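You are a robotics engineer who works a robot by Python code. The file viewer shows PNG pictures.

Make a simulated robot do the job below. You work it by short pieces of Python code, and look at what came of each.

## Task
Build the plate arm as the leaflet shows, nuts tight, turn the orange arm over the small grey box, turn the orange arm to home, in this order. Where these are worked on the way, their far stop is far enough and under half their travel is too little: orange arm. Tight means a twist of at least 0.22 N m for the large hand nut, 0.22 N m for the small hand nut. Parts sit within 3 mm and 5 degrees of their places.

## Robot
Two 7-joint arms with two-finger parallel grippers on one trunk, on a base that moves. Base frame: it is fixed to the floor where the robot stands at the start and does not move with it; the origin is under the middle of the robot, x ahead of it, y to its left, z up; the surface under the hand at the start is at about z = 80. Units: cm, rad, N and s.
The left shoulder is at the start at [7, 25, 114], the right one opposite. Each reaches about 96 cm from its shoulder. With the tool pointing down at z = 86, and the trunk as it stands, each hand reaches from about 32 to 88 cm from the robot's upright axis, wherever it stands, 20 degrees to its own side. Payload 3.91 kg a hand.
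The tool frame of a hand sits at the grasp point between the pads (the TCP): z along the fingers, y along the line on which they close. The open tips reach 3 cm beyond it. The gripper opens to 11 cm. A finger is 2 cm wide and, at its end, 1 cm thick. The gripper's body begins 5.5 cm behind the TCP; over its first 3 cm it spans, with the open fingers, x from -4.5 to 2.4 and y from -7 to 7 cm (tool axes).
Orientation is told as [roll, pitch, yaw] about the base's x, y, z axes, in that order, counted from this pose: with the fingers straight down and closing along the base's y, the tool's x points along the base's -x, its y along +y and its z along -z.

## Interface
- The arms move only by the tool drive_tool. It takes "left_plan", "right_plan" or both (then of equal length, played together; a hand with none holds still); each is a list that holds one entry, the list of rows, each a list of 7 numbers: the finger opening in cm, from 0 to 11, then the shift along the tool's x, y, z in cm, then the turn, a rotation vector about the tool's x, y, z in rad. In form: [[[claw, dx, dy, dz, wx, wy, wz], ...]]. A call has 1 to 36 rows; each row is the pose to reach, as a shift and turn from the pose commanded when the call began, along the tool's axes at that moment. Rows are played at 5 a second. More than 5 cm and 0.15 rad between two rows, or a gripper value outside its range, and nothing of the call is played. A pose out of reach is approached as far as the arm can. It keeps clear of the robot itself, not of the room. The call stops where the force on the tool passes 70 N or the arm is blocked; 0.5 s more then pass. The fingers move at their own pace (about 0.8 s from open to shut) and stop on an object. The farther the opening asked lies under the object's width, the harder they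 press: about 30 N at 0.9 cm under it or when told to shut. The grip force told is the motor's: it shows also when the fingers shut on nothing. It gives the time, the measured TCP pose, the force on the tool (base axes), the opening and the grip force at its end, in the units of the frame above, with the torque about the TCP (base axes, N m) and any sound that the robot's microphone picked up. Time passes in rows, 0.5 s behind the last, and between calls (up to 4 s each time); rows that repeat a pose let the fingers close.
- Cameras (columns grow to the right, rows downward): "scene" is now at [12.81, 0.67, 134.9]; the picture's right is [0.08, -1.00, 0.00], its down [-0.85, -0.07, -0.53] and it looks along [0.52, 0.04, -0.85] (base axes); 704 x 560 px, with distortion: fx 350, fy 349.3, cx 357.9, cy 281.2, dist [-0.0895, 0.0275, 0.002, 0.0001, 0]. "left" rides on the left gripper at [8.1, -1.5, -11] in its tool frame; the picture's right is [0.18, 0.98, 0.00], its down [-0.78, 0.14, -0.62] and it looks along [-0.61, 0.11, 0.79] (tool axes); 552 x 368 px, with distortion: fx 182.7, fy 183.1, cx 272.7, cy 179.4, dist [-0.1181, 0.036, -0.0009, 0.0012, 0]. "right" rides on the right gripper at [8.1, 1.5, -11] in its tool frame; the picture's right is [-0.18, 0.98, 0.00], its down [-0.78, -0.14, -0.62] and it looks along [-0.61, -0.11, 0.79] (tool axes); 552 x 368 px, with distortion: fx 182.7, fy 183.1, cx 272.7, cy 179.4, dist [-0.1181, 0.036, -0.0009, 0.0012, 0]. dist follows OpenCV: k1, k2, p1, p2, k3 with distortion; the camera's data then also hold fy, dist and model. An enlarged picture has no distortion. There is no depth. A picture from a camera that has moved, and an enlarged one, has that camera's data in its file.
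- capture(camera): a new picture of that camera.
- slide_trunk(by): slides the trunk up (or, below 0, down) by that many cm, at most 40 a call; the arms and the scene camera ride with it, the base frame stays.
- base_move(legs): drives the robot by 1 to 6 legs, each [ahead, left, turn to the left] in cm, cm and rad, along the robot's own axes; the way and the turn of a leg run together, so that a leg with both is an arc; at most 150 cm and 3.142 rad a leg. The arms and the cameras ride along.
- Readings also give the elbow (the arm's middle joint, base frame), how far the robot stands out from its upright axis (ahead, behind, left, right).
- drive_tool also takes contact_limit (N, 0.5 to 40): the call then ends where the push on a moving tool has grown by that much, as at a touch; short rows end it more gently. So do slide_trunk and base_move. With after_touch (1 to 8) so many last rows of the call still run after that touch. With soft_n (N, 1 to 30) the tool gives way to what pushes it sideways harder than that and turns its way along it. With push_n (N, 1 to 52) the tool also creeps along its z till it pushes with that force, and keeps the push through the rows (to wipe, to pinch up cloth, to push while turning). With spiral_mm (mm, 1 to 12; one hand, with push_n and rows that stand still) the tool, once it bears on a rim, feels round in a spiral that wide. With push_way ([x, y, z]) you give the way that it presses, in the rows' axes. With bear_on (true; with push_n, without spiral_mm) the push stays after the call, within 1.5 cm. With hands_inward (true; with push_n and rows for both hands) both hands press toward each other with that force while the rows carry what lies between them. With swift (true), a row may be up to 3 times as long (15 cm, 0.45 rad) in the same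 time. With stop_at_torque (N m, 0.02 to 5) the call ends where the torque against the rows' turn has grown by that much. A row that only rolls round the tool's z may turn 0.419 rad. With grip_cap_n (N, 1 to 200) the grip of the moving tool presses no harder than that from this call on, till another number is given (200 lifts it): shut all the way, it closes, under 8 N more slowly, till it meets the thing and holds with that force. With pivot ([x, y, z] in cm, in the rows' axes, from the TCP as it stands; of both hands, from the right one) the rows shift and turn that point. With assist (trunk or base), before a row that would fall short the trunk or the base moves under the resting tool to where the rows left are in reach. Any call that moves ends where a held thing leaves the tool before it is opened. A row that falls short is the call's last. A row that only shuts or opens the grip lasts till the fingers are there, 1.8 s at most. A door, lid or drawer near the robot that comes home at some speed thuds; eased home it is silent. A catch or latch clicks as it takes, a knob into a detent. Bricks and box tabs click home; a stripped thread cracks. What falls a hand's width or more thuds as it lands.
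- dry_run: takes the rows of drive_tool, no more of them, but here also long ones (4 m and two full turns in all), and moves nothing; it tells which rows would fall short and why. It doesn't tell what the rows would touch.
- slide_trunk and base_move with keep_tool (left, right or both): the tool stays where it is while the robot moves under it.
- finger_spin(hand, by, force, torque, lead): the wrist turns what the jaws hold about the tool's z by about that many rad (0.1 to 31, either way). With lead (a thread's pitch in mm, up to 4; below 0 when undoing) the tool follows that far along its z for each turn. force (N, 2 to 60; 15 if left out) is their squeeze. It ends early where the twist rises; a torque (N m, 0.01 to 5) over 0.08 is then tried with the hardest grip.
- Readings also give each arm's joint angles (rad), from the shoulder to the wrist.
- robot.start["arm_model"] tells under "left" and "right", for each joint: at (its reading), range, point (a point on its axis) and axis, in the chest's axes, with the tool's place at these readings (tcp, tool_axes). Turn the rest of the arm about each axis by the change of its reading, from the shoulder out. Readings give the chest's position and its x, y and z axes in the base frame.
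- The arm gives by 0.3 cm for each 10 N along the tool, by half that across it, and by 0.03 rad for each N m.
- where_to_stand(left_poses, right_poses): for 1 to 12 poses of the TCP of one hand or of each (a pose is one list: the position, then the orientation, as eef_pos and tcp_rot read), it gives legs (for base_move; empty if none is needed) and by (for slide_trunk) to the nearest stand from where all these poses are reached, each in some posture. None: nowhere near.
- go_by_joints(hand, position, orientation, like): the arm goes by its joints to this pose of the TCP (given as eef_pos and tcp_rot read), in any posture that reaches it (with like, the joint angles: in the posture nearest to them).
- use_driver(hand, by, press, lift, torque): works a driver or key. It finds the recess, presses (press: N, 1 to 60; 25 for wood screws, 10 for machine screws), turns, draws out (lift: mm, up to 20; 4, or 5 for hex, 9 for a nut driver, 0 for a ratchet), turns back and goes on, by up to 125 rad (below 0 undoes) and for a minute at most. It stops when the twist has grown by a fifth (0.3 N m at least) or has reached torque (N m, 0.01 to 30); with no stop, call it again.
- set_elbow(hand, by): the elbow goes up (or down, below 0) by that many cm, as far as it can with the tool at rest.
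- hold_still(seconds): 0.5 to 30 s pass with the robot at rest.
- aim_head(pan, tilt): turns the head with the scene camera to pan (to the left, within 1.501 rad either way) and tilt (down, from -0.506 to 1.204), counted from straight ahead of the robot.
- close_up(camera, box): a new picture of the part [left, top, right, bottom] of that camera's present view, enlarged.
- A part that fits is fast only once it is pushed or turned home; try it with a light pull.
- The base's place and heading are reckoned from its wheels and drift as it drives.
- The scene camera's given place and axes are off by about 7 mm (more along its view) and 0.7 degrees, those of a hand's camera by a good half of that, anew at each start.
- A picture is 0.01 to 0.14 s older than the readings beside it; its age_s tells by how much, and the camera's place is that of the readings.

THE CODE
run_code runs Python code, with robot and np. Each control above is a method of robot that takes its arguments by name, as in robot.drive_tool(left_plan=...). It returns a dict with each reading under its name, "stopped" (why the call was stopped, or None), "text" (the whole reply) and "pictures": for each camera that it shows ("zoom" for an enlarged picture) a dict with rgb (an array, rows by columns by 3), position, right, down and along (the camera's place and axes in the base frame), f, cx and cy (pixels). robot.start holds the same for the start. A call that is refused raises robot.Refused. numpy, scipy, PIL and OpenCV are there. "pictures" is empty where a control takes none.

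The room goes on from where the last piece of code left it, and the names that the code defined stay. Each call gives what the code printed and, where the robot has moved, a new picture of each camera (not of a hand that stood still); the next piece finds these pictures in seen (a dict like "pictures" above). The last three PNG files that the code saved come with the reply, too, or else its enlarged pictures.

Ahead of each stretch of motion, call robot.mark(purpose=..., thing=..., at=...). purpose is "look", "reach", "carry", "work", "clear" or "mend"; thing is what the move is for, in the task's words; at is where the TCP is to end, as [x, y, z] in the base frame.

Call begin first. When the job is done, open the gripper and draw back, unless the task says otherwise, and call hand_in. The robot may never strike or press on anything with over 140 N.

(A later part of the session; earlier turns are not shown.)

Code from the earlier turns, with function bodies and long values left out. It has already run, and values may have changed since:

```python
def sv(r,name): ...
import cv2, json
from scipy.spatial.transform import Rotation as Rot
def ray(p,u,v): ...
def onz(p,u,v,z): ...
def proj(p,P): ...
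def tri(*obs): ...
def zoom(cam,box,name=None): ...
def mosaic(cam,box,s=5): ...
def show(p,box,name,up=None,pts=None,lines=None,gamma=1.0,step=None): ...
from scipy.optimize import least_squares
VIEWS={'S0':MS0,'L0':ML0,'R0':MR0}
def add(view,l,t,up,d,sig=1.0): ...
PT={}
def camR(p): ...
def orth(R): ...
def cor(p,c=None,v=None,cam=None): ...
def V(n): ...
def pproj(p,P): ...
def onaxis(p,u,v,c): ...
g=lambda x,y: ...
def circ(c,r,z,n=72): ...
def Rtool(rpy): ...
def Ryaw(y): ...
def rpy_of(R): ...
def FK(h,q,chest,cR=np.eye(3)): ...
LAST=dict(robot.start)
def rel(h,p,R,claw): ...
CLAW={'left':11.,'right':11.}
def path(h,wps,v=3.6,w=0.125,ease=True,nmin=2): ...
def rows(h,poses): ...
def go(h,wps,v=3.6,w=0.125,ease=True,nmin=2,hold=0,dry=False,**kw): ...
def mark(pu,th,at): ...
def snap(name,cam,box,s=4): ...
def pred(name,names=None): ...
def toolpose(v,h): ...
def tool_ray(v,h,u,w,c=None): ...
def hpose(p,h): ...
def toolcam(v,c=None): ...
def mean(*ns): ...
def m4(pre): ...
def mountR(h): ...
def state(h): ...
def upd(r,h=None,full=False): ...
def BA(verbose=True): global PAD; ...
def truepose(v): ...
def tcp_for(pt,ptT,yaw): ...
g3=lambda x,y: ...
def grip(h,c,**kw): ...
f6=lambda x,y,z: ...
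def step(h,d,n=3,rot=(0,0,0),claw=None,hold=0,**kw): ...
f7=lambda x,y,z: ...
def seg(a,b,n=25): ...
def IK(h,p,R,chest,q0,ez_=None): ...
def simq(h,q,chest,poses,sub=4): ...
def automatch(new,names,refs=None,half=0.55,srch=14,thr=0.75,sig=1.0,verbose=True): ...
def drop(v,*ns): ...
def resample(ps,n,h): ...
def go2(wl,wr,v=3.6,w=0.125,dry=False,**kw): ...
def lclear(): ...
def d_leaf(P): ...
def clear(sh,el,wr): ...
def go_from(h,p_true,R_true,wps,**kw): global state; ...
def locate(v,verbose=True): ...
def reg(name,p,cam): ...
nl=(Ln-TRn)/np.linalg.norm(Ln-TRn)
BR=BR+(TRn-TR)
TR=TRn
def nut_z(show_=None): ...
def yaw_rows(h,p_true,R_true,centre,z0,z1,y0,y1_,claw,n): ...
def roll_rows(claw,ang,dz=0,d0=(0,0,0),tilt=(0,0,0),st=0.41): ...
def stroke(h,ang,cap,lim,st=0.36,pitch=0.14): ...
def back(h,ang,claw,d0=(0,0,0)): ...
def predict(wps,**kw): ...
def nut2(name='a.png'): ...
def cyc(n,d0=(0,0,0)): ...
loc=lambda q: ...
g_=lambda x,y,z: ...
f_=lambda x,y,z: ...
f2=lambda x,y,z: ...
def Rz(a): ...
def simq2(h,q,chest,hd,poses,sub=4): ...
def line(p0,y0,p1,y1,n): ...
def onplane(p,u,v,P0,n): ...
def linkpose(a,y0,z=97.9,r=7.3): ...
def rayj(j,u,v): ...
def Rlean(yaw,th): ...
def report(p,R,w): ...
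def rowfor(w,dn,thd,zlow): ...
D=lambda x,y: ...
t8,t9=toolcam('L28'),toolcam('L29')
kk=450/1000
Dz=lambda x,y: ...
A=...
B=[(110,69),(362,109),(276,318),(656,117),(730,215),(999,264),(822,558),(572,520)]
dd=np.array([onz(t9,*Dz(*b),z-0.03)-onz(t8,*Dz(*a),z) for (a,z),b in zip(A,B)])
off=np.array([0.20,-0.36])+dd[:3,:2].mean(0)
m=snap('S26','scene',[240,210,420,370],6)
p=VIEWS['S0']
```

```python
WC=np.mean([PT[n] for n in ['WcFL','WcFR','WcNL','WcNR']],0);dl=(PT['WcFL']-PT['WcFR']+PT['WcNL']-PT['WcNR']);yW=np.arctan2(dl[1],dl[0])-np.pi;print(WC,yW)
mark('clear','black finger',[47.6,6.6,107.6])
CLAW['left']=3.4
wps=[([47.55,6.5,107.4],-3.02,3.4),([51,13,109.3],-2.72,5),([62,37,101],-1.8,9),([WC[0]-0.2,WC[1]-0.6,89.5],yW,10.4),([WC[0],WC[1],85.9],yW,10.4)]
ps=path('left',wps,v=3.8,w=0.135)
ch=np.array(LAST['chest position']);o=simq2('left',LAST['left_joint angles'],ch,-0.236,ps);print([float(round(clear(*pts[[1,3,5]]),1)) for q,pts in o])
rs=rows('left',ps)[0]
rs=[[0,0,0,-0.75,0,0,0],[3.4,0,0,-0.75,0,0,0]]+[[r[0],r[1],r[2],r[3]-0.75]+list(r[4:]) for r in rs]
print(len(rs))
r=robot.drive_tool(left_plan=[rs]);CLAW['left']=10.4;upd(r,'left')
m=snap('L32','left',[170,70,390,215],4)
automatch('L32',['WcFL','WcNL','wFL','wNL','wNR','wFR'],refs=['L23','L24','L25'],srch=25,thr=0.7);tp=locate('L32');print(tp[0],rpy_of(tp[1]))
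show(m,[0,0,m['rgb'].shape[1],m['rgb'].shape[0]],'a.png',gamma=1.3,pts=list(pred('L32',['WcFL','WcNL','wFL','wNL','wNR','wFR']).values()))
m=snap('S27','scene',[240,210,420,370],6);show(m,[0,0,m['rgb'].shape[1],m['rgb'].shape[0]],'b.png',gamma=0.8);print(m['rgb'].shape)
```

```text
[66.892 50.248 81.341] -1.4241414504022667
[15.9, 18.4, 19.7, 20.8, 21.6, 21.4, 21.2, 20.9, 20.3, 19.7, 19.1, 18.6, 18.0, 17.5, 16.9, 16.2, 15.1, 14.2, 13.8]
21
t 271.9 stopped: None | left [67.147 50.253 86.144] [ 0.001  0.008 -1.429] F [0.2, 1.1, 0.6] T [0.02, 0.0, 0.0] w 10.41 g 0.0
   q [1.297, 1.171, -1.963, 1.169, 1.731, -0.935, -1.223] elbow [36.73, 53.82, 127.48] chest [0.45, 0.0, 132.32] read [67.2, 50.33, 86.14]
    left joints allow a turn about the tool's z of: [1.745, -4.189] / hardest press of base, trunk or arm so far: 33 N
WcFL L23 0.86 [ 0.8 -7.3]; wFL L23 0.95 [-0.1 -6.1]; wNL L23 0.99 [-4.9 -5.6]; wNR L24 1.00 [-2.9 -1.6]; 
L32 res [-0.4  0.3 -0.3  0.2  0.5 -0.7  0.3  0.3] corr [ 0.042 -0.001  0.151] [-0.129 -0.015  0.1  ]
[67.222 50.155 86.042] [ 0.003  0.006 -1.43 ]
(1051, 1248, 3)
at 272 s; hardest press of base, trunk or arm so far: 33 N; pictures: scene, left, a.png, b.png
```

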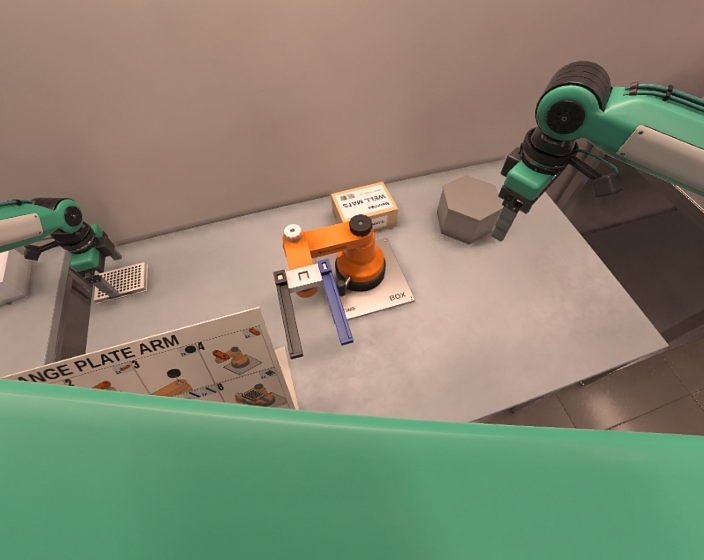

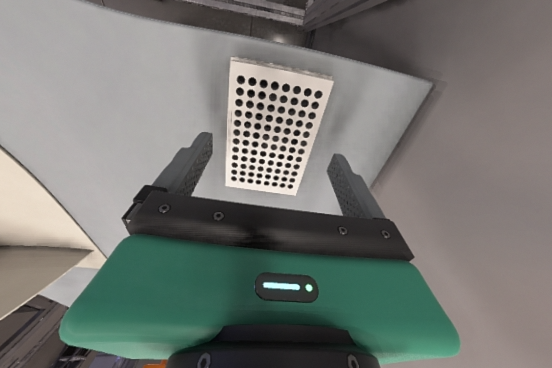

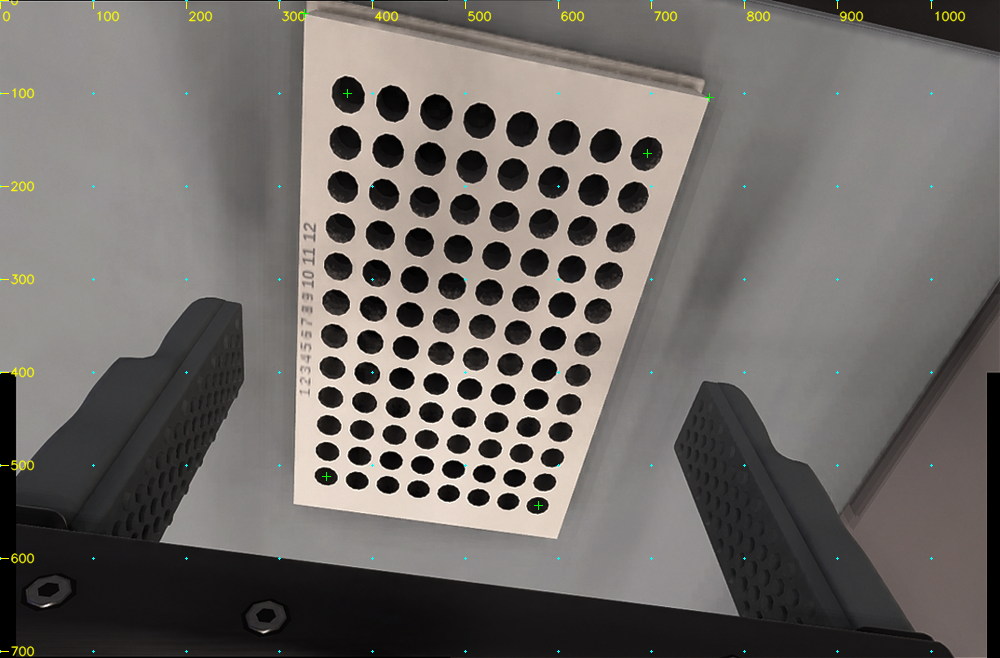

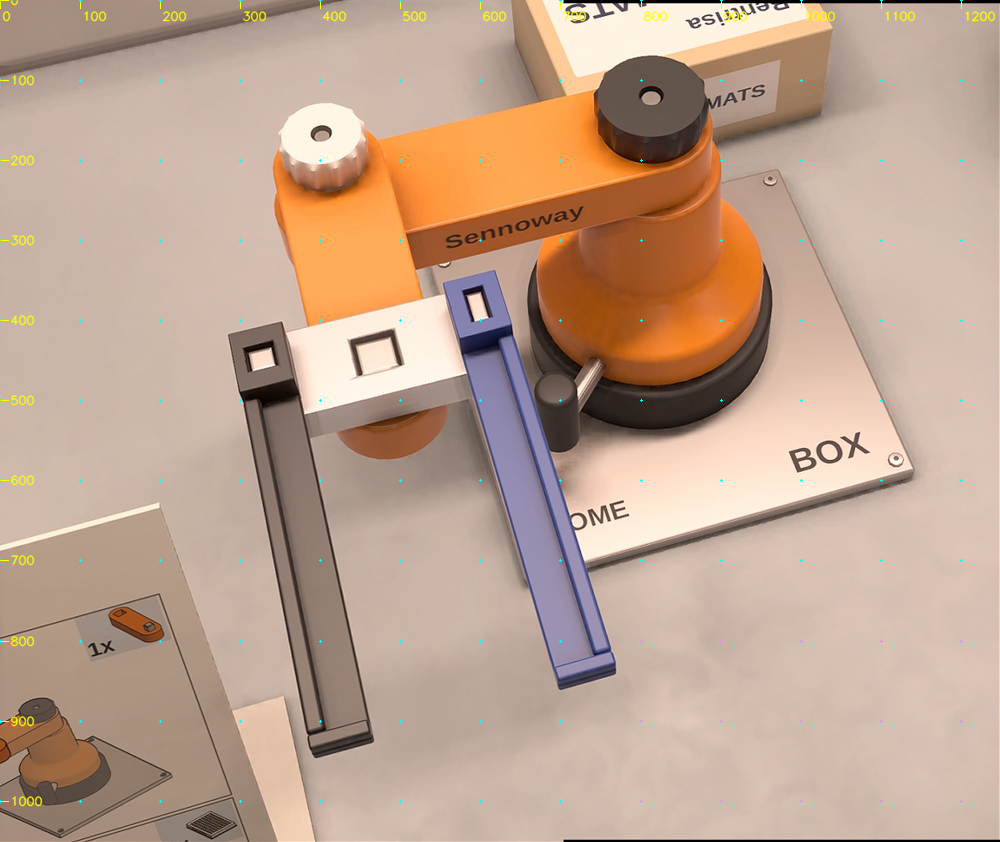

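```python
automatch('S27',['sFR','sNR'],refs=['S25','S24'],srch=25);locate('S27')
q=VIEWS['S27']
show(q,[260,320,680,540],'a.png',gamma=0.6);show(q,[340,770,800,970],'b.png',gamma=0.6)
m=snap('R25','right',[400,60,552,240],4);show(m,[0,0,m['rgb'].shape[1],m['rgb'].shape[0]],'c.png',gamma=0.8,pts=pproj(m,np.array([TR,BR])));print(m['rgb'].shape)
```

```text
sFR S25 0.96 [-1.9 -0.2]; sNR S25 0.97 [-2.   0.2]; 
S27 res [ 0.1  0.2  0.1 -0.2] corr [ 0.018 -0.001 -0.   ] [-0.001  0.037 -0.   ]
(939, 796, 3)
at 272 s; hardest press of base, trunk or arm so far: 33 N; pictures: a.png, b.png, c.png
```

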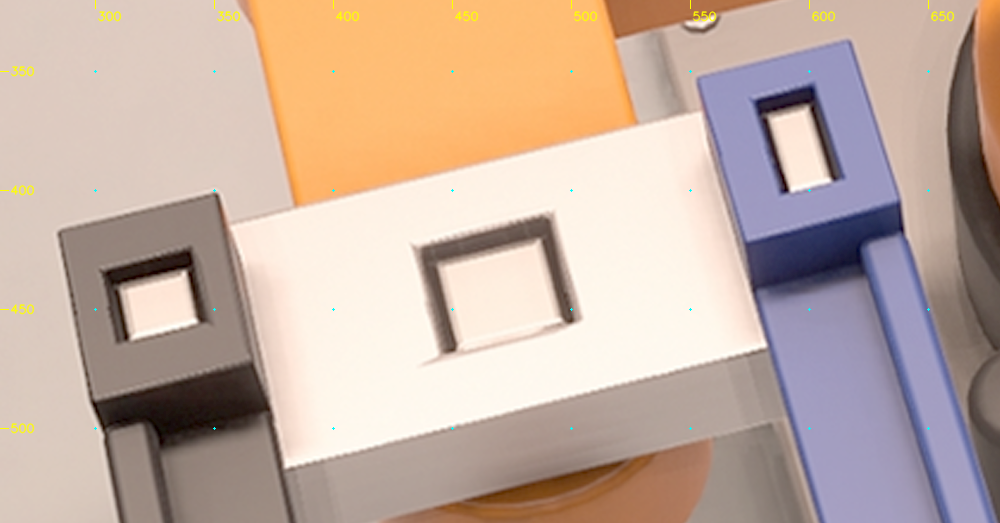

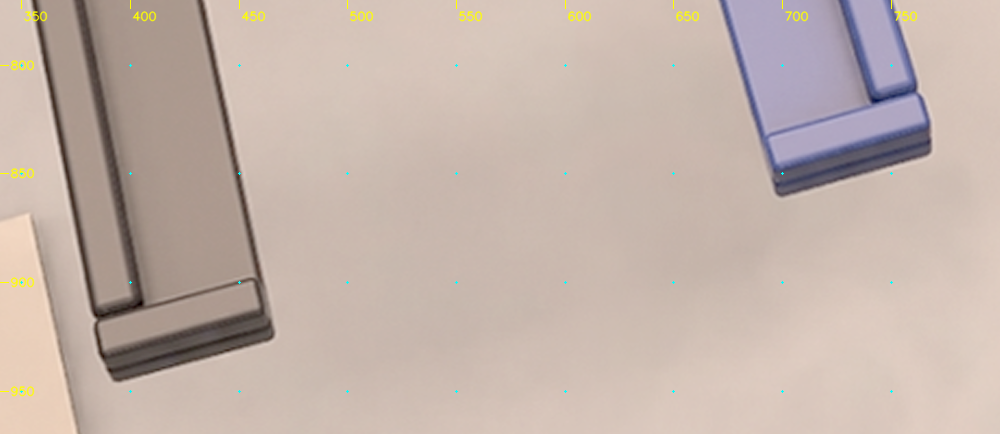

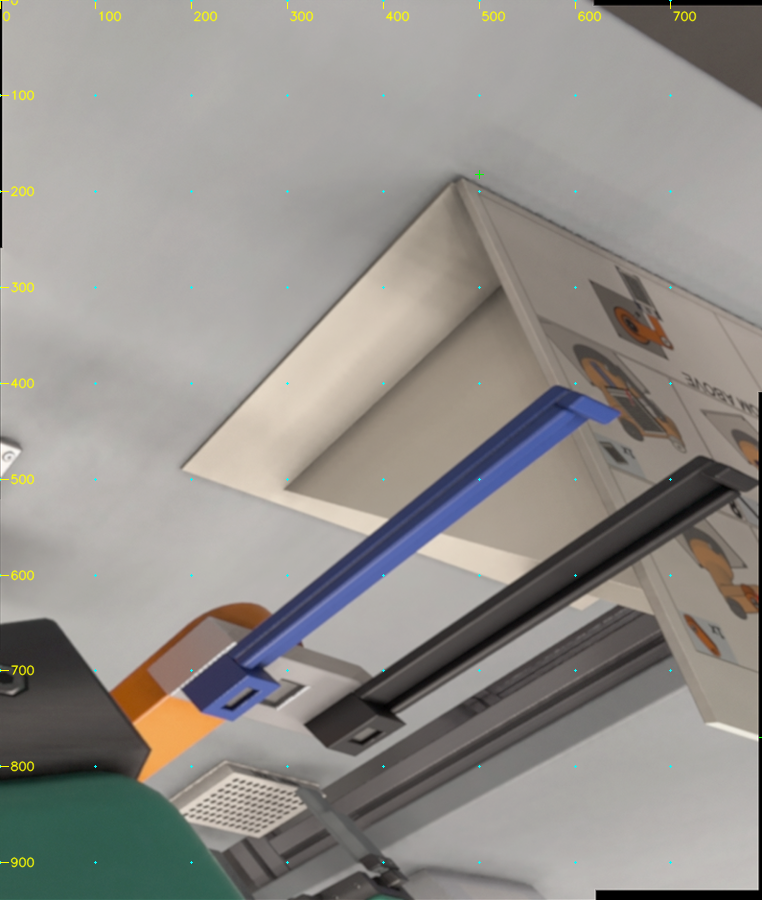

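```python
p=V('S27');A_=lambda x,y:(260+x*0.42,320+y*0.42);B_=lambda x,y:(340+x*0.46,770+y*0.46)
F={}
for nm,uv,z in [('kFL',A_(59,231),102.3),('kFR',A_(218,194),102.3),('kNR',A_(251,364),102.3),('kNL',A_(92,402),102.3),('bFL',A_(697,78),102.3),('bFR',A_(850,40),102.3),('bNR',A_(900,202),102.3),('bNL',A_(746,243),102.3),
   ('krF',A_(152,422),101.75),('brF',A_(862,243),101.75),('krN',B_(138,298),101.75),('brN',B_(872,93),101.75),('ksL',B_(96,319),101.68),('ksR',B_(255,279),101.68),('bsL',B_(767,135),101.68),('bsR',B_(921,94),101.68)]:
    F[nm]=onz(p,*uv,z);print(nm,F[nm])
hN=(F['kNR']+F['kNL']+F['bNR']+F['bNL'])/4;sN=(F['ksL']+F['ksR']+F['bsL']+F['bsR'])/4
gx=hN-sN;gx[2]=0;Lp=np.linalg.norm(gx);gx/=Lp;gy=np.array([-gx[1],gx[0],0]);aG=np.arctan2(gx[1],gx[0]);PKC=(hN+sN)/2
print('len',Lp,'angle',np.degrees(aG),'centre',PKC)
for n in F: print(n,round((F[n]-PKC)@gx,2),round((F[n]-PKC)@gy,2),end=' | ')
for n in ['bNL','bNR','bFL','bFR','kNL','kNR','kFL','kFR','ksL','ksR','bsL','bsR']: PT['f'+n]=F[n]
kk=796/762
add('R25',0,0,1/kk,{'fbFR':(216,711),'fbFL':(232,720),'fkFL':(357,756),'fkNL':(406,722),'fbNL':(279,684),'fbsL':(618,413)},sig=2)
print();locate('R25')
def tri(rays):
    A=sum(np.eye(3)-np.outer(d,d)/(d@d) for o,d in rays);b=sum((np.eye(3)-np.outer(d,d)/(d@d))@o for o,d in rays);X=np.linalg.solve(A,b)
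    return X,[np.linalg.norm(np.cross(X-o,d))/np.linalg.norm(d) for o,d in rays]
print('TR',tri([ray(p,159.5*1.248,504*1.248),ray(V('R25'),708*kk,722*kk)]),TR)
```

```text
kFL [ 48.408   7.249 102.3  ]
kFR [ 48.654   5.305 102.3  ]
kNR [ 46.116   5.02  102.3  ]
kNL [ 45.872   6.925 102.3  ]
bFL [ 49.481  -0.67  102.3  ]
bFR [ 49.764  -2.618 102.3  ]
bNR [ 47.238  -2.956 102.3  ]
bNL [ 46.93  -1.03 102.3 ]
krF [ 45.833   6.318 101.75 ]
brF [ 47.078  -2.43  101.75 ]
krN [ 33.143   4.752 101.75 ]
brN [ 34.366  -4.155 101.75 ]
ksL [ 32.989   5.264 101.68 ]
ksR [ 33.192   3.381 101.68 ]
bsL [ 34.055  -2.833 101.68 ]
bsR [ 34.291  -4.741 101.68 ]
len 13.021805234189623 angle 7.600781627271313 centre [ 40.086   1.129 101.99 ]
kFL 9.06 4.97 | kFR 9.05 3.01 | kNR 6.49 3.06 | kNL 6.5 4.98 | bFL 9.07 -3.03 | bFR 9.1 -4.99 | bNR 6.55 -4.99 | bNL 6.5 -3.05 | krF 6.38 4.38 | brF 6.46 -4.45 | krN -6.4 4.51 | brN -6.37 -4.48 | ksL -6.49 5.04 | ksR -6.53 3.14 | bsL -6.5 -3.13 | bsR -6.52 -5.05 | 
R25 res [-8.5 -0.8  0.5 -0.7  0.9 -0.4  3.   0.5  1.9 -0.8 -4.1  3.5] corr [-0.005  0.037  0.342] [-0.383 -0.203 -0.061]
TR (array([ 39.621,   8.865, 106.071]), [np.float64(0.011522135230795445), np.float64(0.011522135230786159)]) [ 39.277   8.745 106.6  ]
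at 272 s; hardest press of base, trunk or arm so far: 33 N; pictures: none, as the robot has not moved
```

```python
mark('reach','well plate',[WC[0],WC[1],83.6])
go_from('left',tp[0],tp[1],[([WC[0],WC[1],83.58],yW,9.3)],nmin=3)
m=snap('L33','left',[170,50,390,215],4)
automatch('L33',['WcFL','WcNL','wFL','wNL','wNR','wFR'],refs=['L32','L25','L23'],srch=25,thr=0.7);tp=locate('L33');print(tp[0],rpy_of(tp[1]))
show(m,[0,0,m['rgb'].shape[1],m['rgb'].shape[0]],'a.png',gamma=1.0,pts=list(pred('L33',['WcFL','WcNL','wFL','wNL','wNR','wFR']).values()))
print(tp[1].T@(WC-tp[0]))
```

```text
t 272.9 stopped: None | left [66.777 50.474 83.887] [-0.003  0.006 -1.427] F [0.8, 0.0, -0.1] T [0.01, -0.04, 0.06] w 9.26 g 0.0
   q [1.241, 1.145, -1.953, 1.126, 1.756, -0.899, -1.25] elbow [37.39, 53.71, 125.76] chest [0.46, 0.01, 132.32] read [66.72, 50.47, 83.87]
    left joints allow a turn about the tool's z of: [1.745, -4.363] / hardest press of base, trunk or arm so far: 33 N
WcFL L32 0.91 [  2.8 -12.8]; WcNL L23 0.77 [ -4.7 -15. ]; wFL L32 0.99 [ 1.1 -9.4]; wNL L32 0.99 [-6.3 -8.8]; wNR L32 1.00 [-3.4 -1.6]; 
L33 res [-0.1  1.2 -1.7  1.4  0.3 -0.5  1.3 -2.2  0.2 -0.4] corr [0.02  0.077 0.216] [-0.008  0.051  0.118]
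[66.869 50.3   83.764] [-0.001  0.006 -1.428]
[-0.07   0.017  2.423]
at 273 s; hardest press of base, trunk or arm so far: 33 N; pictures: scene, left, a.png
```

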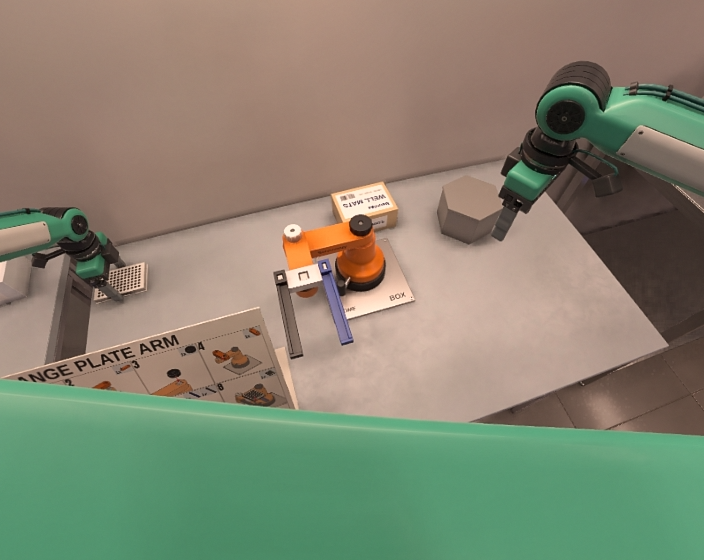

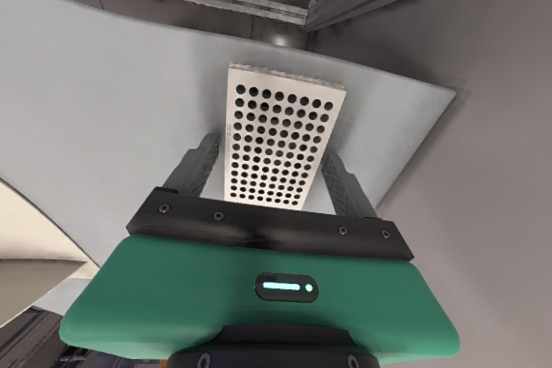

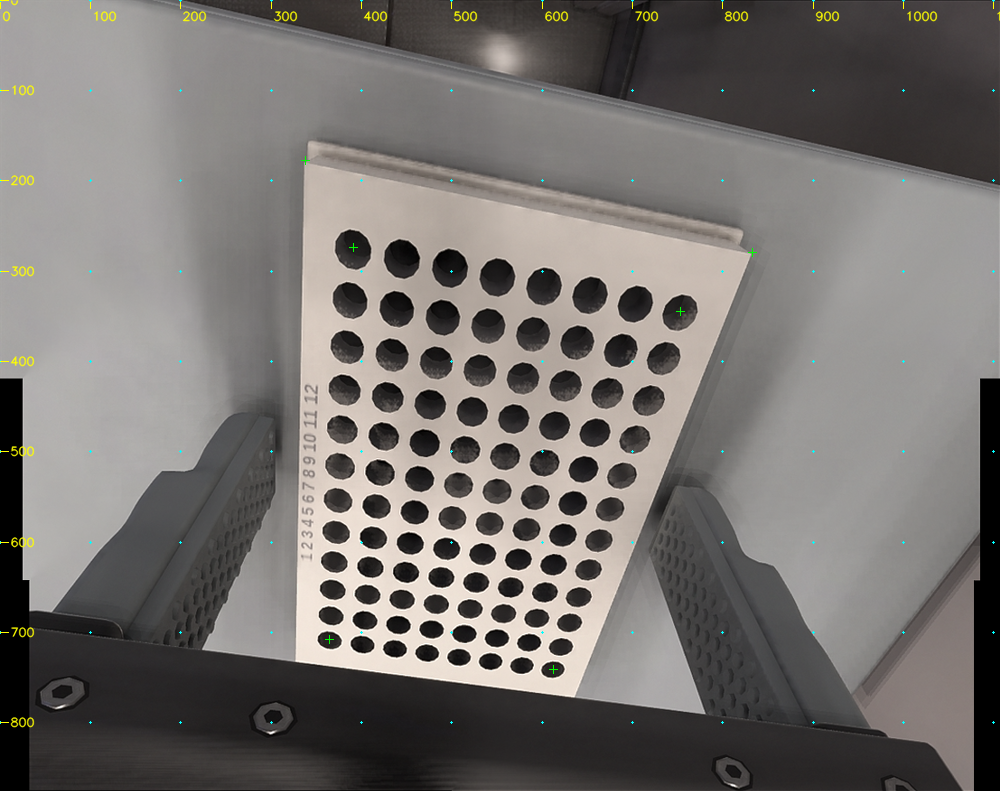

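```python
r=robot.drive_tool(left_plan=[[[8.8,0,0,0.22,0,0,0],[8.8,0,0,0.22,0,0,0],[7.45,0,0,0.22,0,0,0]]]);CLAW['left']=7.45;upd(r,'left')
m=snap('L34','left',[170,50,390,215],4)
def wells(view,guess,verbose=True):
    """fit the plate's top (centre, rotvec) in the tool frame from its 96 wells"""
    t=toolcam(view);g=cv2.cvtColor(VIEWS[view]['rgb'],cv2.COLOR_RGB2GRAY)
    G=np.array([[(i-5.5)*0.9,(j-3.5)*0.9,0] for i in range(12) for j in range(8)]);x=np.array(guess,float)
    W=lambda x,G:x[:3]+Rot.from_rotvec(x[3:]).apply(G)
    for it in range(3):
        # rectify the top to a flat picture
        s=40;X,Y=np.meshgrid((np.arange(12*s)-6*s+.5)/s,(np.arange(8*s)-4*s+.5)/s,indexing='ij')
        uv=pproj(t,W(x,np.c_[X.ravel(),Y.ravel(),0*X.ravel()])).astype(np.float32)
        im=cv2.remap(g,uv[:,0].reshape(X.shape),uv[:,1].reshape(X.shape),cv2.INTER_LINEAR).astype(float)
        ob=[];ok=[]
        for n,P in enumerate(G):
            i0,j0=int((P[0]+6)*s),int((P[1]+4)*s);w=im[i0-18:i0+18,j0-18:j0+18];hi=np.percentile(w,90);lo=np.percentile(w,15)
            mk=w<lo+0.72*(hi-lo)
            if hi-lo<35 or not 330<mk.sum()<700: continue
            ii,jj=np.nonzero(mk);Q=np.array([(i0-18+ii.mean()+.5)/s-6,(j0-18+jj.mean()+.5)/s-4,0]);ob.append(pproj(t,W(x,Q[None]))[0]);ok.append(n)
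        ob=np.array(ob);sol=least_squares(lambda x:(pproj(t,W(x,G[ok]))-ob).ravel(),x,loss='soft_l1');x=sol.x
    if verbose: print(view,len(ok),'wells rms %.2f'%sol.fun.std(),'centre',x[:3],'rot deg',np.degrees(x[3:]))
    return x
xW=wells('L34',[-0.07,0,2.2,0,0,0])
t=toolcam('L34');RW=Rot.from_rotvec(xW[3:]).as_matrix()
def rect(l,w,z): return np.array([[l,w,z],[l,-w,z],[-l,-w,z],[-l,w,z],[l,w,z]],float)
show(m,[250,100,900,400],'a.png',lines=[pproj(t,xW[:3]+rect(6.15,4.05,0)@RW.T),pproj(t,xW[:3]+rect(6.39,4.275,1.44)@RW.T)[:2]])
```

```text
t 274.0 stopped: None | left [66.742 50.569 83.674] [-0.004  0.005 -1.428] F [0.9, -1.9, -0.1] T [0.05, 0.02, 0.01] w 8.04 g 17.9
   q [1.236, 1.143, -1.951, 1.124, 1.758, -0.899, -1.251] elbow [37.41, 53.19, 125.65] chest [0.44, 0.0, 132.32] read [66.55, 50.29, 83.63]
    left_mean force: [-0.08, 0.44, 0.76] / right_mean force: [-0.26, 0.01, -0.14] / left joints allow a turn about the tool's z of: [1.745, -4.363] / hardest press of base, trunk or arm so far: 33 N
L34 96 wells rms 0.05 centre [-0.111 -0.014  2.29 ] rot deg [-0.276 -0.356 -0.208]
at 274 s; hardest press of base, trunk or arm so far: 33 N; pictures: scene, left, a.png
```

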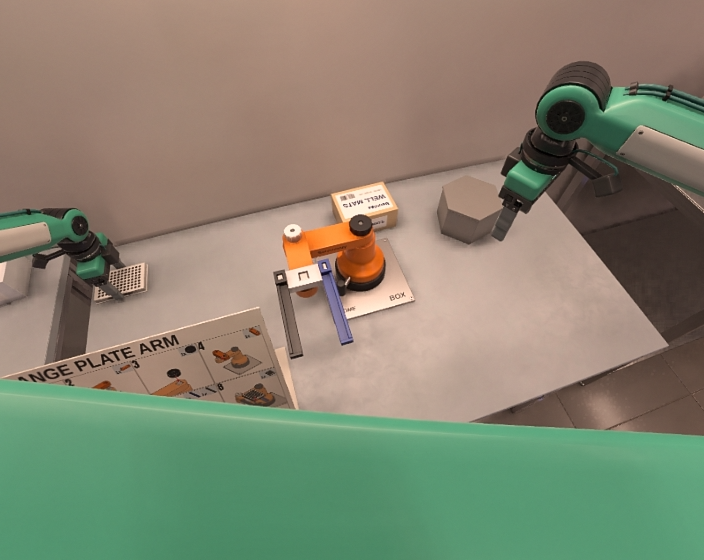

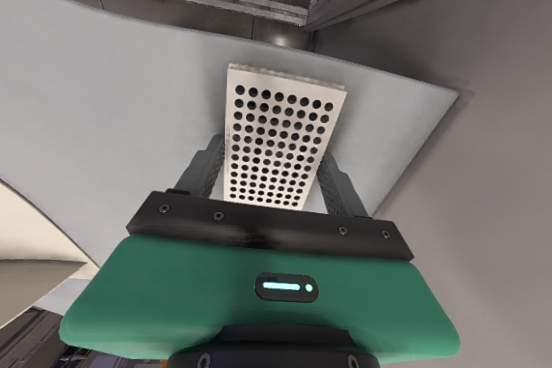

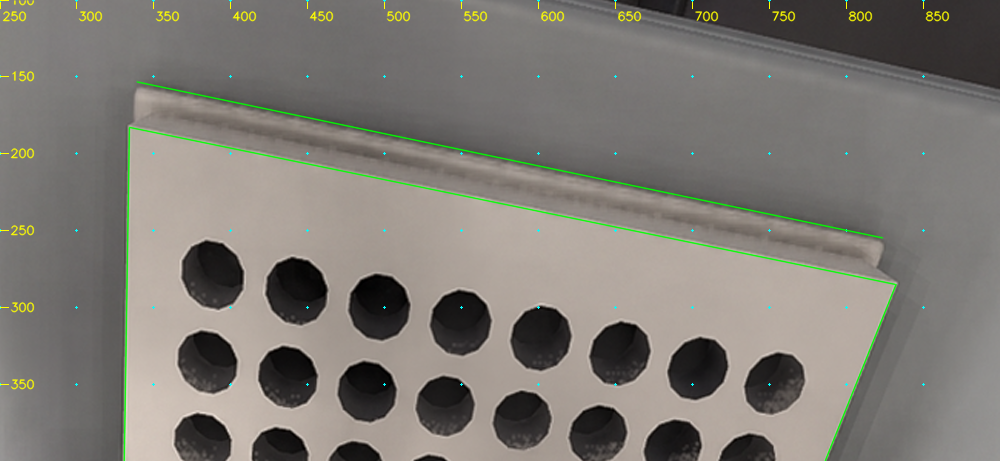

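```python
TR=np.array([39.6,8.85,106.4])
yP=aG-np.pi;TP=np.array([39.94,1.33,106.6])
wps=[([66.7,50.2,86.8],-1.428,7.45),([61,33,101.5],-1.8,7.45),([50.5,9.5,110.8],-2.6,7.45),([42,1.4,110.3],-2.96,7.45),(TP,yP,7.45)]
ps=go('left',wps,dry=True,v=3.3,w=0.115)
ch=np.array(LAST['chest position']);o=simq2('left',LAST['left_joint angles'],ch,-0.236,ps)
for (p,R,c),(q,pts) in zip(ps,o):
    part=p+np.array([[x,y,z] for x in np.linspace(6.3,-6.5,14) for y in(-4.3,4.3) for z in(2.3,3.73)]+[[x,y,3.73] for x in(6.3,-6.5) for y in np.linspace(-4,4,9)])@R.T
    body=p+np.array([[x,y,z] for x in(2.4,0,-2.4) for y in(-5.6,5.6) for z in(-5.5,-10)]+[[x,y,z] for x in(-1,0,1) for y in(-5.5,5.5) for z in(3,1.5,0,-2,-4)])@R.T
    print(np.round(p,1),'leaf part %.1f hand %.1f arm %.1f'%(d_leaf(part).min(),d_leaf(body).min(),clear(*pts[[1,3,5]])),'bottom %.1f'%part[:,2].min(),'q',np.round(q,2))
```

```text
24 every row is in reach
[66.7 50.5 85.1] leaf part 36.7 hand 29.6 arm 13.3 bottom 81.4 q [ 1.26  1.16 -1.95  1.14  1.75 -0.92 -1.25]
[66.7 49.9 87.8] leaf part 35.2 hand 28.6 arm 14.3 bottom 84.0 q [ 1.31  1.2  -1.95  1.21  1.72 -0.96 -1.21]
[66.2 48.4 90.5] leaf part 33.1 hand 27.2 arm 15.3 bottom 86.8 q [ 1.37  1.24 -1.95  1.3   1.66 -1.02 -1.16]
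[65.6 46.3 92.8] leaf part 30.9 hand 25.8 arm 16.0 bottom 89.1 q [ 1.42  1.26 -1.94  1.4   1.62 -1.06 -1.13]
[64.8 44.  94.8] leaf part 28.7 hand 24.4 arm 16.5 bottom 91.1 q [ 1.46  1.28 -1.94  1.49  1.58 -1.11 -1.1 ]
[64.  41.4 96.6] leaf part 26.5 hand 23.0 arm 17.0 bottom 92.9 q [ 1.5   1.29 -1.93  1.58  1.55 -1.15 -1.07]
[63.1 38.8 98.2] leaf part 24.4 hand 21.8 arm 17.6 bottom 94.5 q [ 1.53  1.3  -1.92  1.65  1.52 -1.18 -1.05]
[62.2 36.2 99.7] leaf part 22.3 hand 20.4 arm 18.1 bottom 96.0 q [ 1.55  1.29 -1.91  1.73  1.51 -1.22 -1.04]
[ 61.2  33.5 101.2] leaf part 20.1 hand 18.9 arm 18.6 bottom 97.5 q [ 1.57  1.28 -1.9   1.79  1.5  -1.25 -1.02]
[ 60.2  30.9 102.7] leaf part 18.1 hand 17.7 arm 19.2 bottom 98.9 q [ 1.6   1.26 -1.89  1.86  1.5  -1.29 -1.02]
[ 59.2  28.2 104.1] leaf part 16.0 hand 16.6 arm 19.9 bottom 100.4 q [ 1.62  1.24 -1.88  1.91  1.5  -1.32 -1.02]
[ 58.3  25.5 105.6] leaf part 14.1 hand 15.7 arm 20.5 bottom 101.8 q [ 1.64  1.21 -1.87  1.96  1.51 -1.35 -1.03]
[ 57.2  22.8 106.9] leaf part 12.2 hand 14.6 arm 20.8 bottom 103.2 q [ 1.65  1.17 -1.86  2.    1.52 -1.37 -1.04]
[ 56.1  20.1 108.1] leaf part 10.4 hand 13.4 arm 21.1 bottom 104.4 q [ 1.67  1.12 -1.84  2.04  1.53 -1.39 -1.05]
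[ 54.9  17.4 109.2] leaf part 8.7 hand 12.1 arm 21.4 bottom 105.4 q [ 1.68  1.07 -1.83  2.07  1.54 -1.4  -1.07]
[ 53.5  14.6 110. ] leaf part 6.9 hand 10.8 arm 21.7 bottom 106.3 q [ 1.69  1.01 -1.82  2.1   1.56 -1.42 -1.09]
[ 52.   11.9 110.6] leaf part 5.0 hand 9.4 arm 21.9 bottom 106.9 q [ 1.7   0.95 -1.81  2.13  1.57 -1.42 -1.1 ]
[ 50.3   9.2 110.8] leaf part 3.1 hand 7.8 arm 21.7 bottom 107.1 q [ 1.7   0.89 -1.8   2.15  1.57 -1.42 -1.12]
[ 48.3   6.7 110.8] leaf part 1.6 hand 6.0 arm 21.0 bottom 107.0 q [ 1.69  0.82 -1.79  2.18  1.57 -1.41 -1.12]
[ 46.2   4.3 110.7] leaf part 2.3 hand 4.1 arm 20.6 bottom 107.0 q [ 1.69  0.75 -1.79  2.21  1.56 -1.41 -1.12]
[ 43.8   2.2 110.5] leaf part 3.2 hand 2.7 arm 20.2 bottom 106.8 q [ 1.68  0.68 -1.78  2.23  1.55 -1.41 -1.12]
[ 41.2   1.4 109.5] leaf part 3.3 hand 2.2 arm 19.1 bottom 105.8 q [ 1.66  0.64 -1.79  2.28  1.52 -1.39 -1.11]
[ 40.3   1.3 107.5] leaf part 3.2 hand 2.0 arm 17.1 bottom 103.8 q [ 1.63  0.63 -1.82  2.29  1.46 -1.37 -1.1 ]
[ 39.9   1.3 106.6] leaf part 3.1 hand 1.9 arm 16.3 bottom 102.9 q [ 1.61  0.62 -1.84  2.3   1.44 -1.37 -1.09]
at 274 s; hardest press of base, trunk or arm so far: 33 N; pictures: scene
```

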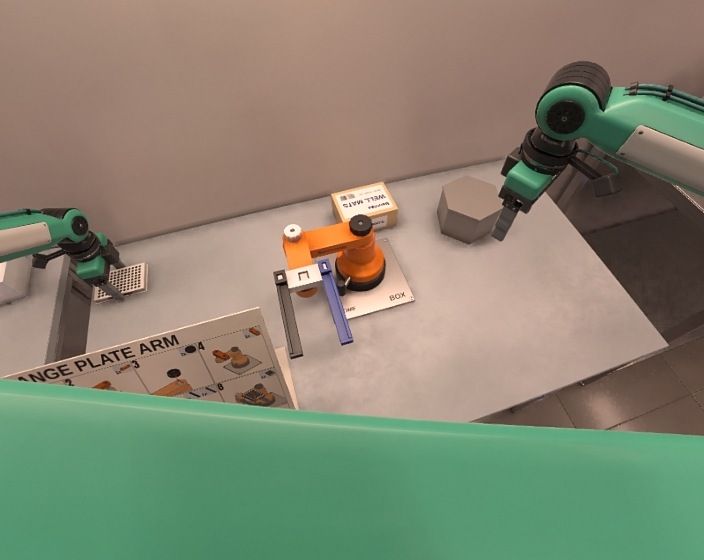

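```python
wps=[([66.7,50.2,86.8],-1.428,7.45),([61.5,33,101.5],-1.8,7.45),([53,8.5,111.6],-2.6,7.45),([43.5,1.2,110.8],-2.98,7.45),(TP+[0.2,0,1.2],yP,7.45),(TP,yP,7.45)]
ps=path('left',wps,3.3,0.115)
mn=[]
for p,R,c in ps:
    part=p+np.array([[x,y,z] for x in np.linspace(6.3,-6.5,14) for y in(-4.3,4.3) for z in(2.3,3.73)]+[[x,y,3.73] for x in(6.3,-6.5) for y in np.linspace(-4,4,9)])@R.T;mn.append(round(float(d_leaf(part).min()),1))
print(mn);assert min(mn)>2.8
mark('carry','well plate',[TP[0],TP[1],105.0])
go('left',wps,v=3.3,w=0.115,hold=1)
m=snap('L35','left',[170,20,390,215],4)
xW=wells('L35',xW)
show(m,[0,0,m['rgb'].shape[1],m['rgb'].shape[0]],'a.png')
m=snap('S28','scene',[240,210,420,390],6);show(m,[0,0,m['rgb'].shape[1],m['rgb'].shape[0]],'b.png',gamma=0.8);print(m['rgb'].shape)
```

```text
[36.7, 35.2, 33.2, 31.0, 28.9, 26.8, 24.7, 22.7, 20.7, 18.8, 17.0, 15.3, 13.7, 12.2, 10.8, 9.3, 7.8, 6.1, 4.6, 3.7, 3.9, 4.0, 3.4, 3.2, 3.1]
t 280.0 stopped: None | left [ 40.413   1.086 106.614] [-0.003  0.    -3.001] F [0.5, -0.2, -1.5] T [0.0, -0.03, 0.0] w 8.04 g 17.9
   q [1.634, 0.614, -1.854, 2.295, 1.442, -1.354, -1.08] elbow [50.32, 36.01, 133.82] chest [0.34, -0.17, 132.35] read [40.18, 1.13, 106.56]
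    left joints allow a turn about the tool's z of: [1.92, -4.189] / hardest press of base, trunk or arm so far: 33 N
L35 92 wells rms 0.43 centre [-0.115 -0.013  2.289] rot deg [-0.233 -0.312 -0.214]
(1300, 1257, 3)
at 280 s; hardest press of base, trunk or arm so far: 33 N; pictures: scene, left, a.png, b.png
```

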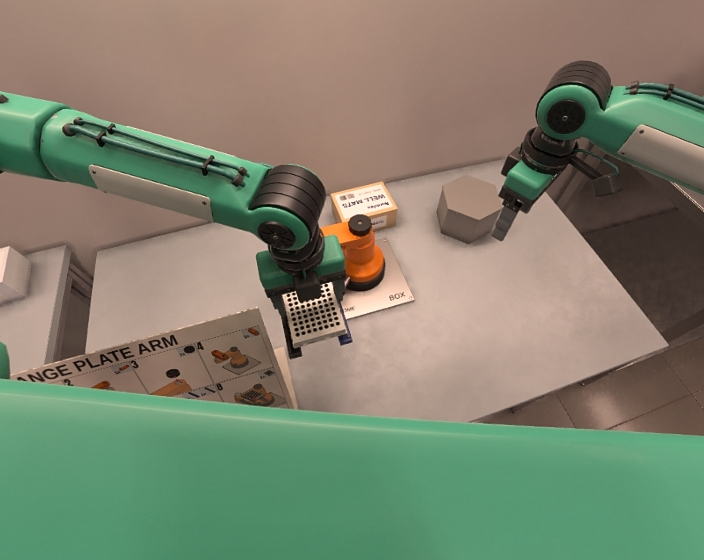

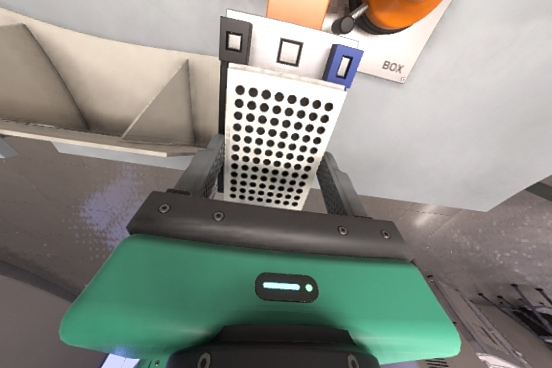

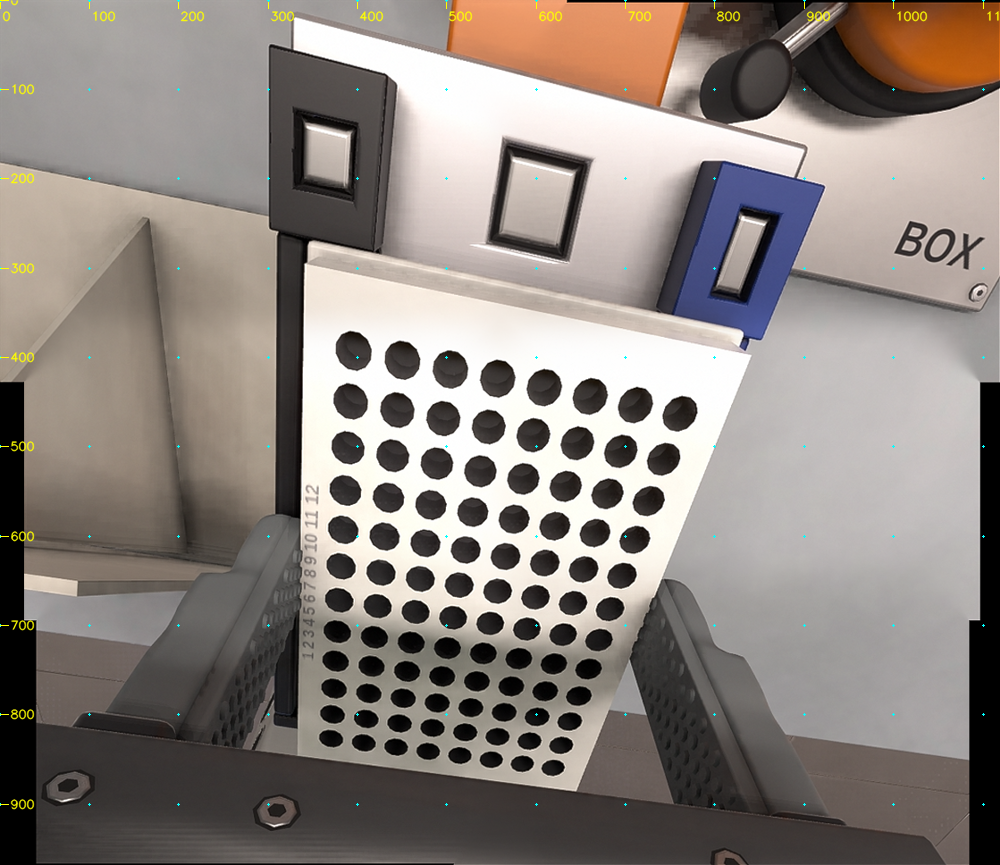

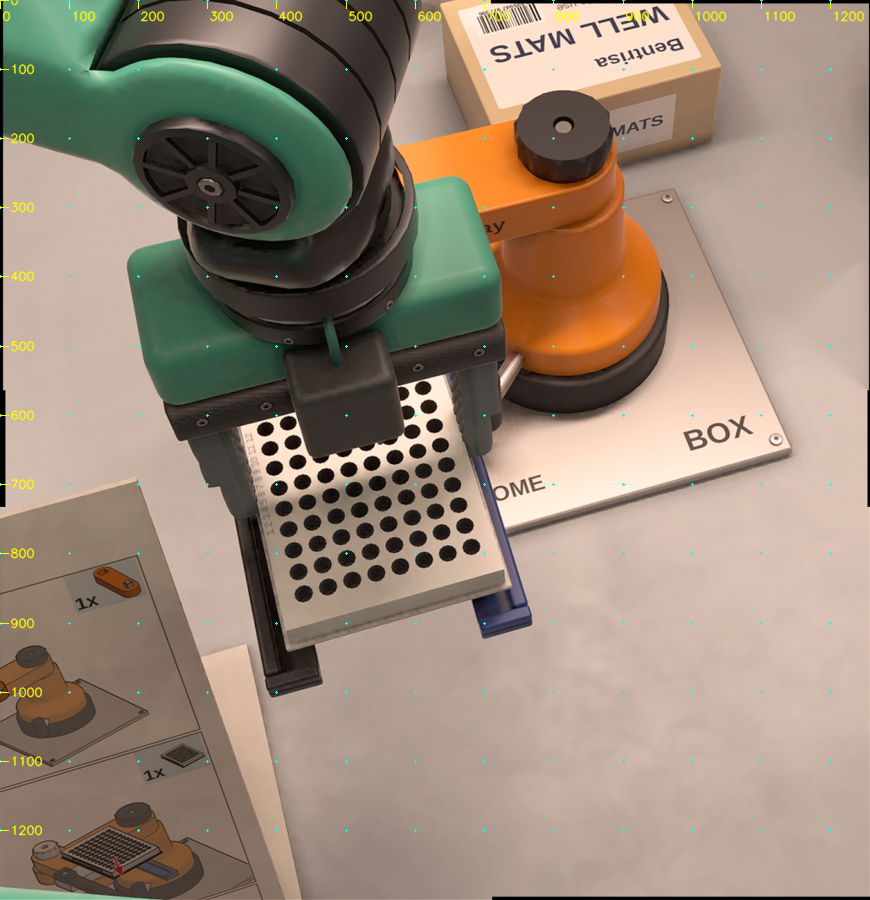

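```python
q=VIEWS['L35'];show(q,[280,30,480,310],'a.png',up=3.2,gamma=0.7);show(q,[720,150,950,420],'b.png',up=3.2,gamma=0.8)
```

```text
at 280 s; hardest press of base, trunk or arm so far: 33 N; pictures: a.png, b.png
```

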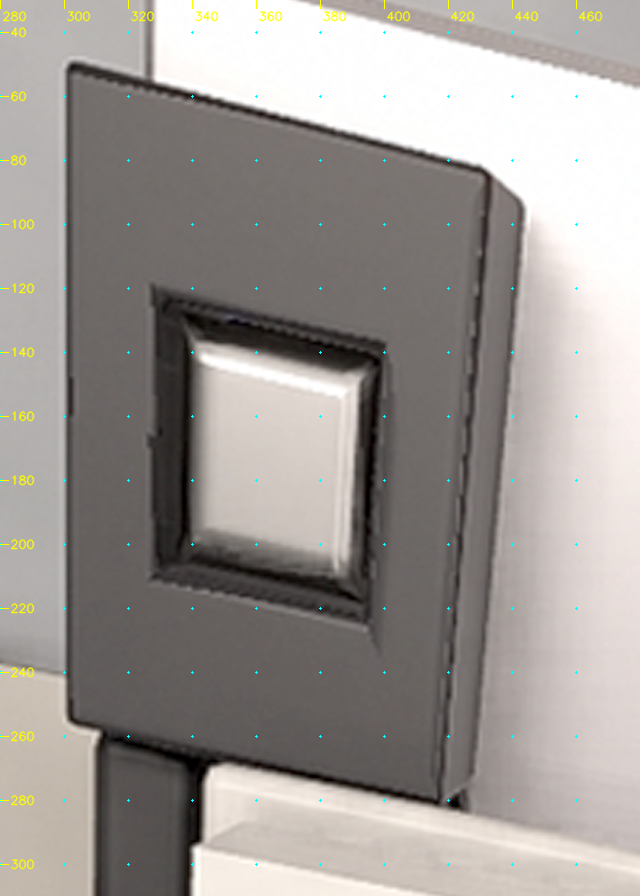

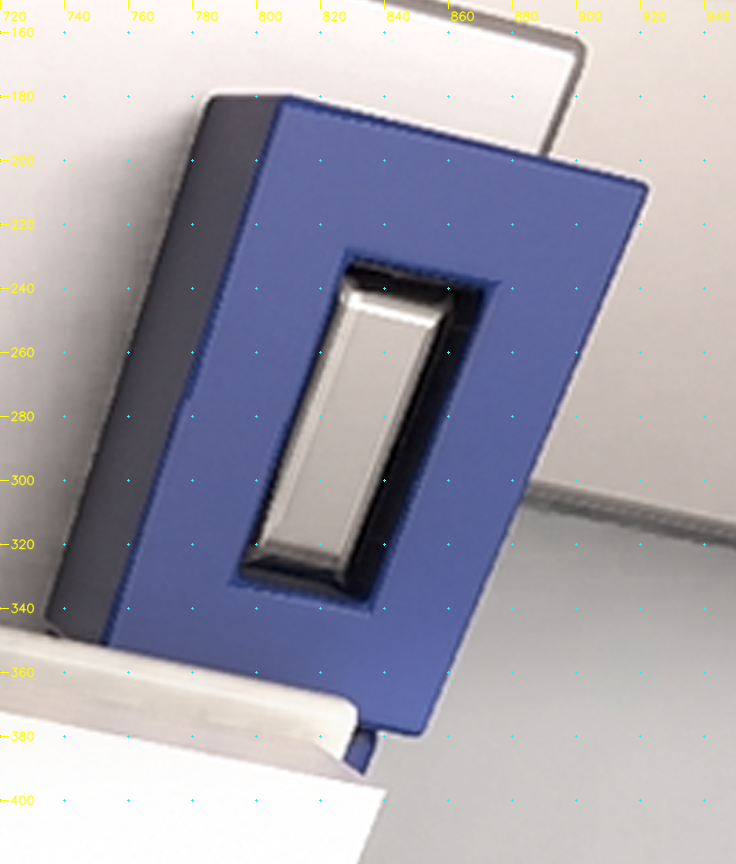

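```python
HM={'kFL':(9.1,-5,0),'kFR':(9.1,-3,0),'kNR':(6.5,-3,0),'kNL':(6.5,-5,0),'bFL':(9.1,3,0),'bFR':(9.1,5,0),'bNR':(6.5,5,0)}
def forkfit(view,d,tilt=(0,0)):
    t=toolcam(view);P=np.array([HM[n] for n in d],float);uv=np.array(list(d.values()),float)
    f=lambda x:(pproj(t,x[:3]+Rot.from_rotvec([tilt[0],tilt[1],x[3]]).apply(P))-uv).ravel()
    s=least_squares(f,[0,0,4,0]);x=s.x
    a=np.radians(np.degrees(x[3])-np.degrees(xW[5]))
    print('res',s.fun.round(1),'pocket',x[:3],np.degrees(x[3]).round(2),'| minus plate',(x[:2]-xW[:2]).round(2),'angle %.2f'%np.degrees(a),'floor below plate bottom %.2f'%(x[2]+1.02-xW[2]-1.44))
    return x
d35={'kFL':(300.8,48.5),'kFR':(432.8,82.5),'kNR':(417.5,280.5),'kNL':(301,256),'bFL':(808,179.3),'bFR':(923.3,207.8),'bNR':(852.5,380)}
xF=forkfit('L35',d35);forkfit('L35',d35,tilt=(np.radians(-0.17),0))
t=toolcam('L35');print([onz(t,*d35[n],xF[2]).round(2) for n in d35])
automatch('S28',['sFR','sNR'],refs=['S27'],srch=25);locate('S28')
show(VIEWS['S28'],[340,780,800,1030],'a.png',gamma=0.7)
```

```text
res [-0.9 -1.2  2.1 -0.5  1.   2.7 -0.5  0.7  0.2 -1.3 -0.2 -0.3 -2.1  0.4] pocket [-0.342 -0.206  4.173] 0.59 | minus plate [-0.23 -0.19] angle 0.80 floor below plate bottom 1.46
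res [-0.8 -1.1  2.  -0.5  0.9  2.6 -0.4  0.6  0.1 -1.4 -0.1 -0.3 -2.   0.5] pocket [-0.342 -0.209  4.176] 0.59 | minus plate [-0.23 -0.2 ] angle 0.80 floor below plate bottom 1.47
[array([ 8.8 , -5.1 ,  4.17]), array([ 8.78, -3.14,  4.17]), array([ 6.22, -3.16,  4.17]), array([ 6.22, -5.13,  4.17]), array([8.71, 2.89, 4.17]), array([8.7 , 4.89, 4.17]), array([6.12, 4.89, 4.17])]
sFR S27 0.95 [-2.1  0. ]; sNR S27 0.99 [-2.1  0.3]; 
S28 res [ 0.2  0.1  0.1 -0.2] corr [ 0.019 -0.002 -0.001] [0.003 0.041 0.   ]
at 280 s; hardest press of base, trunk or arm so far: 33 N; pictures: a.png
```

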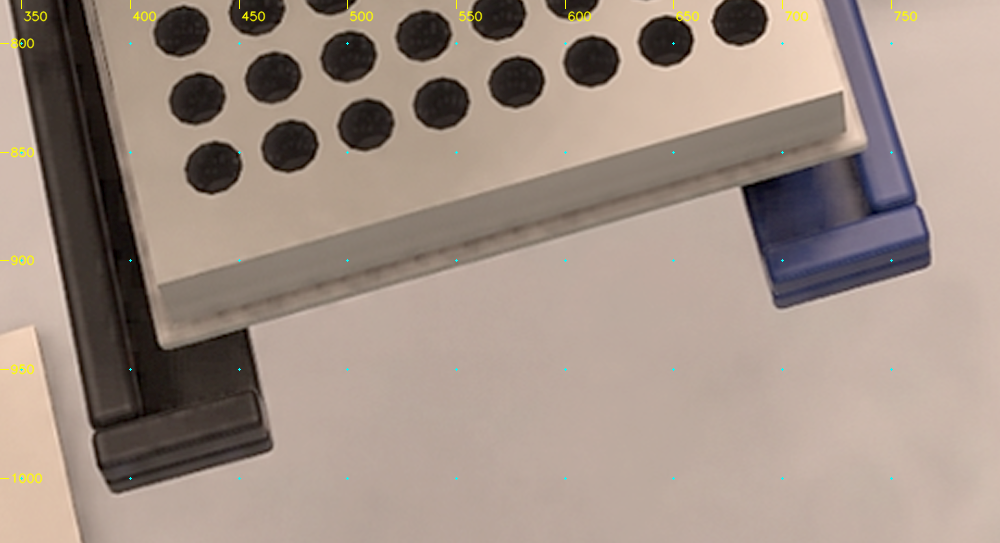

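```python
p=V('S28');B2=lambda x,y:(340+x*0.46,780+y*0.46)
pk=lambda P:np.array([(P-PKC)@gx,(P-PKC)@gy]).round(2)
for nm,uv,z in [('ksL',B2(94,430),101.68),('ksR',B2(254,391),101.68),('bsR',B2(920,206),101.68),('topL',B2(159,285),104.17),('topR',B2(842,92),104.17),('botL',B2(160,351),102.73),('botR',B2(868,150),102.73)]: print(nm,pk(onz(p,*uv,z)))
```

```text
ksL [-6.47  5.04]
ksR [-6.53  3.14]
bsR [-6.52 -5.05]
topL [-6.    3.77]
topR [-5.91 -4.32]
botL [-6.17  4.02]
botR [-6.09 -4.55]
at 280 s; hardest press of base, trunk or arm so far: 33 N; pictures: none, as the robot has not moved
```

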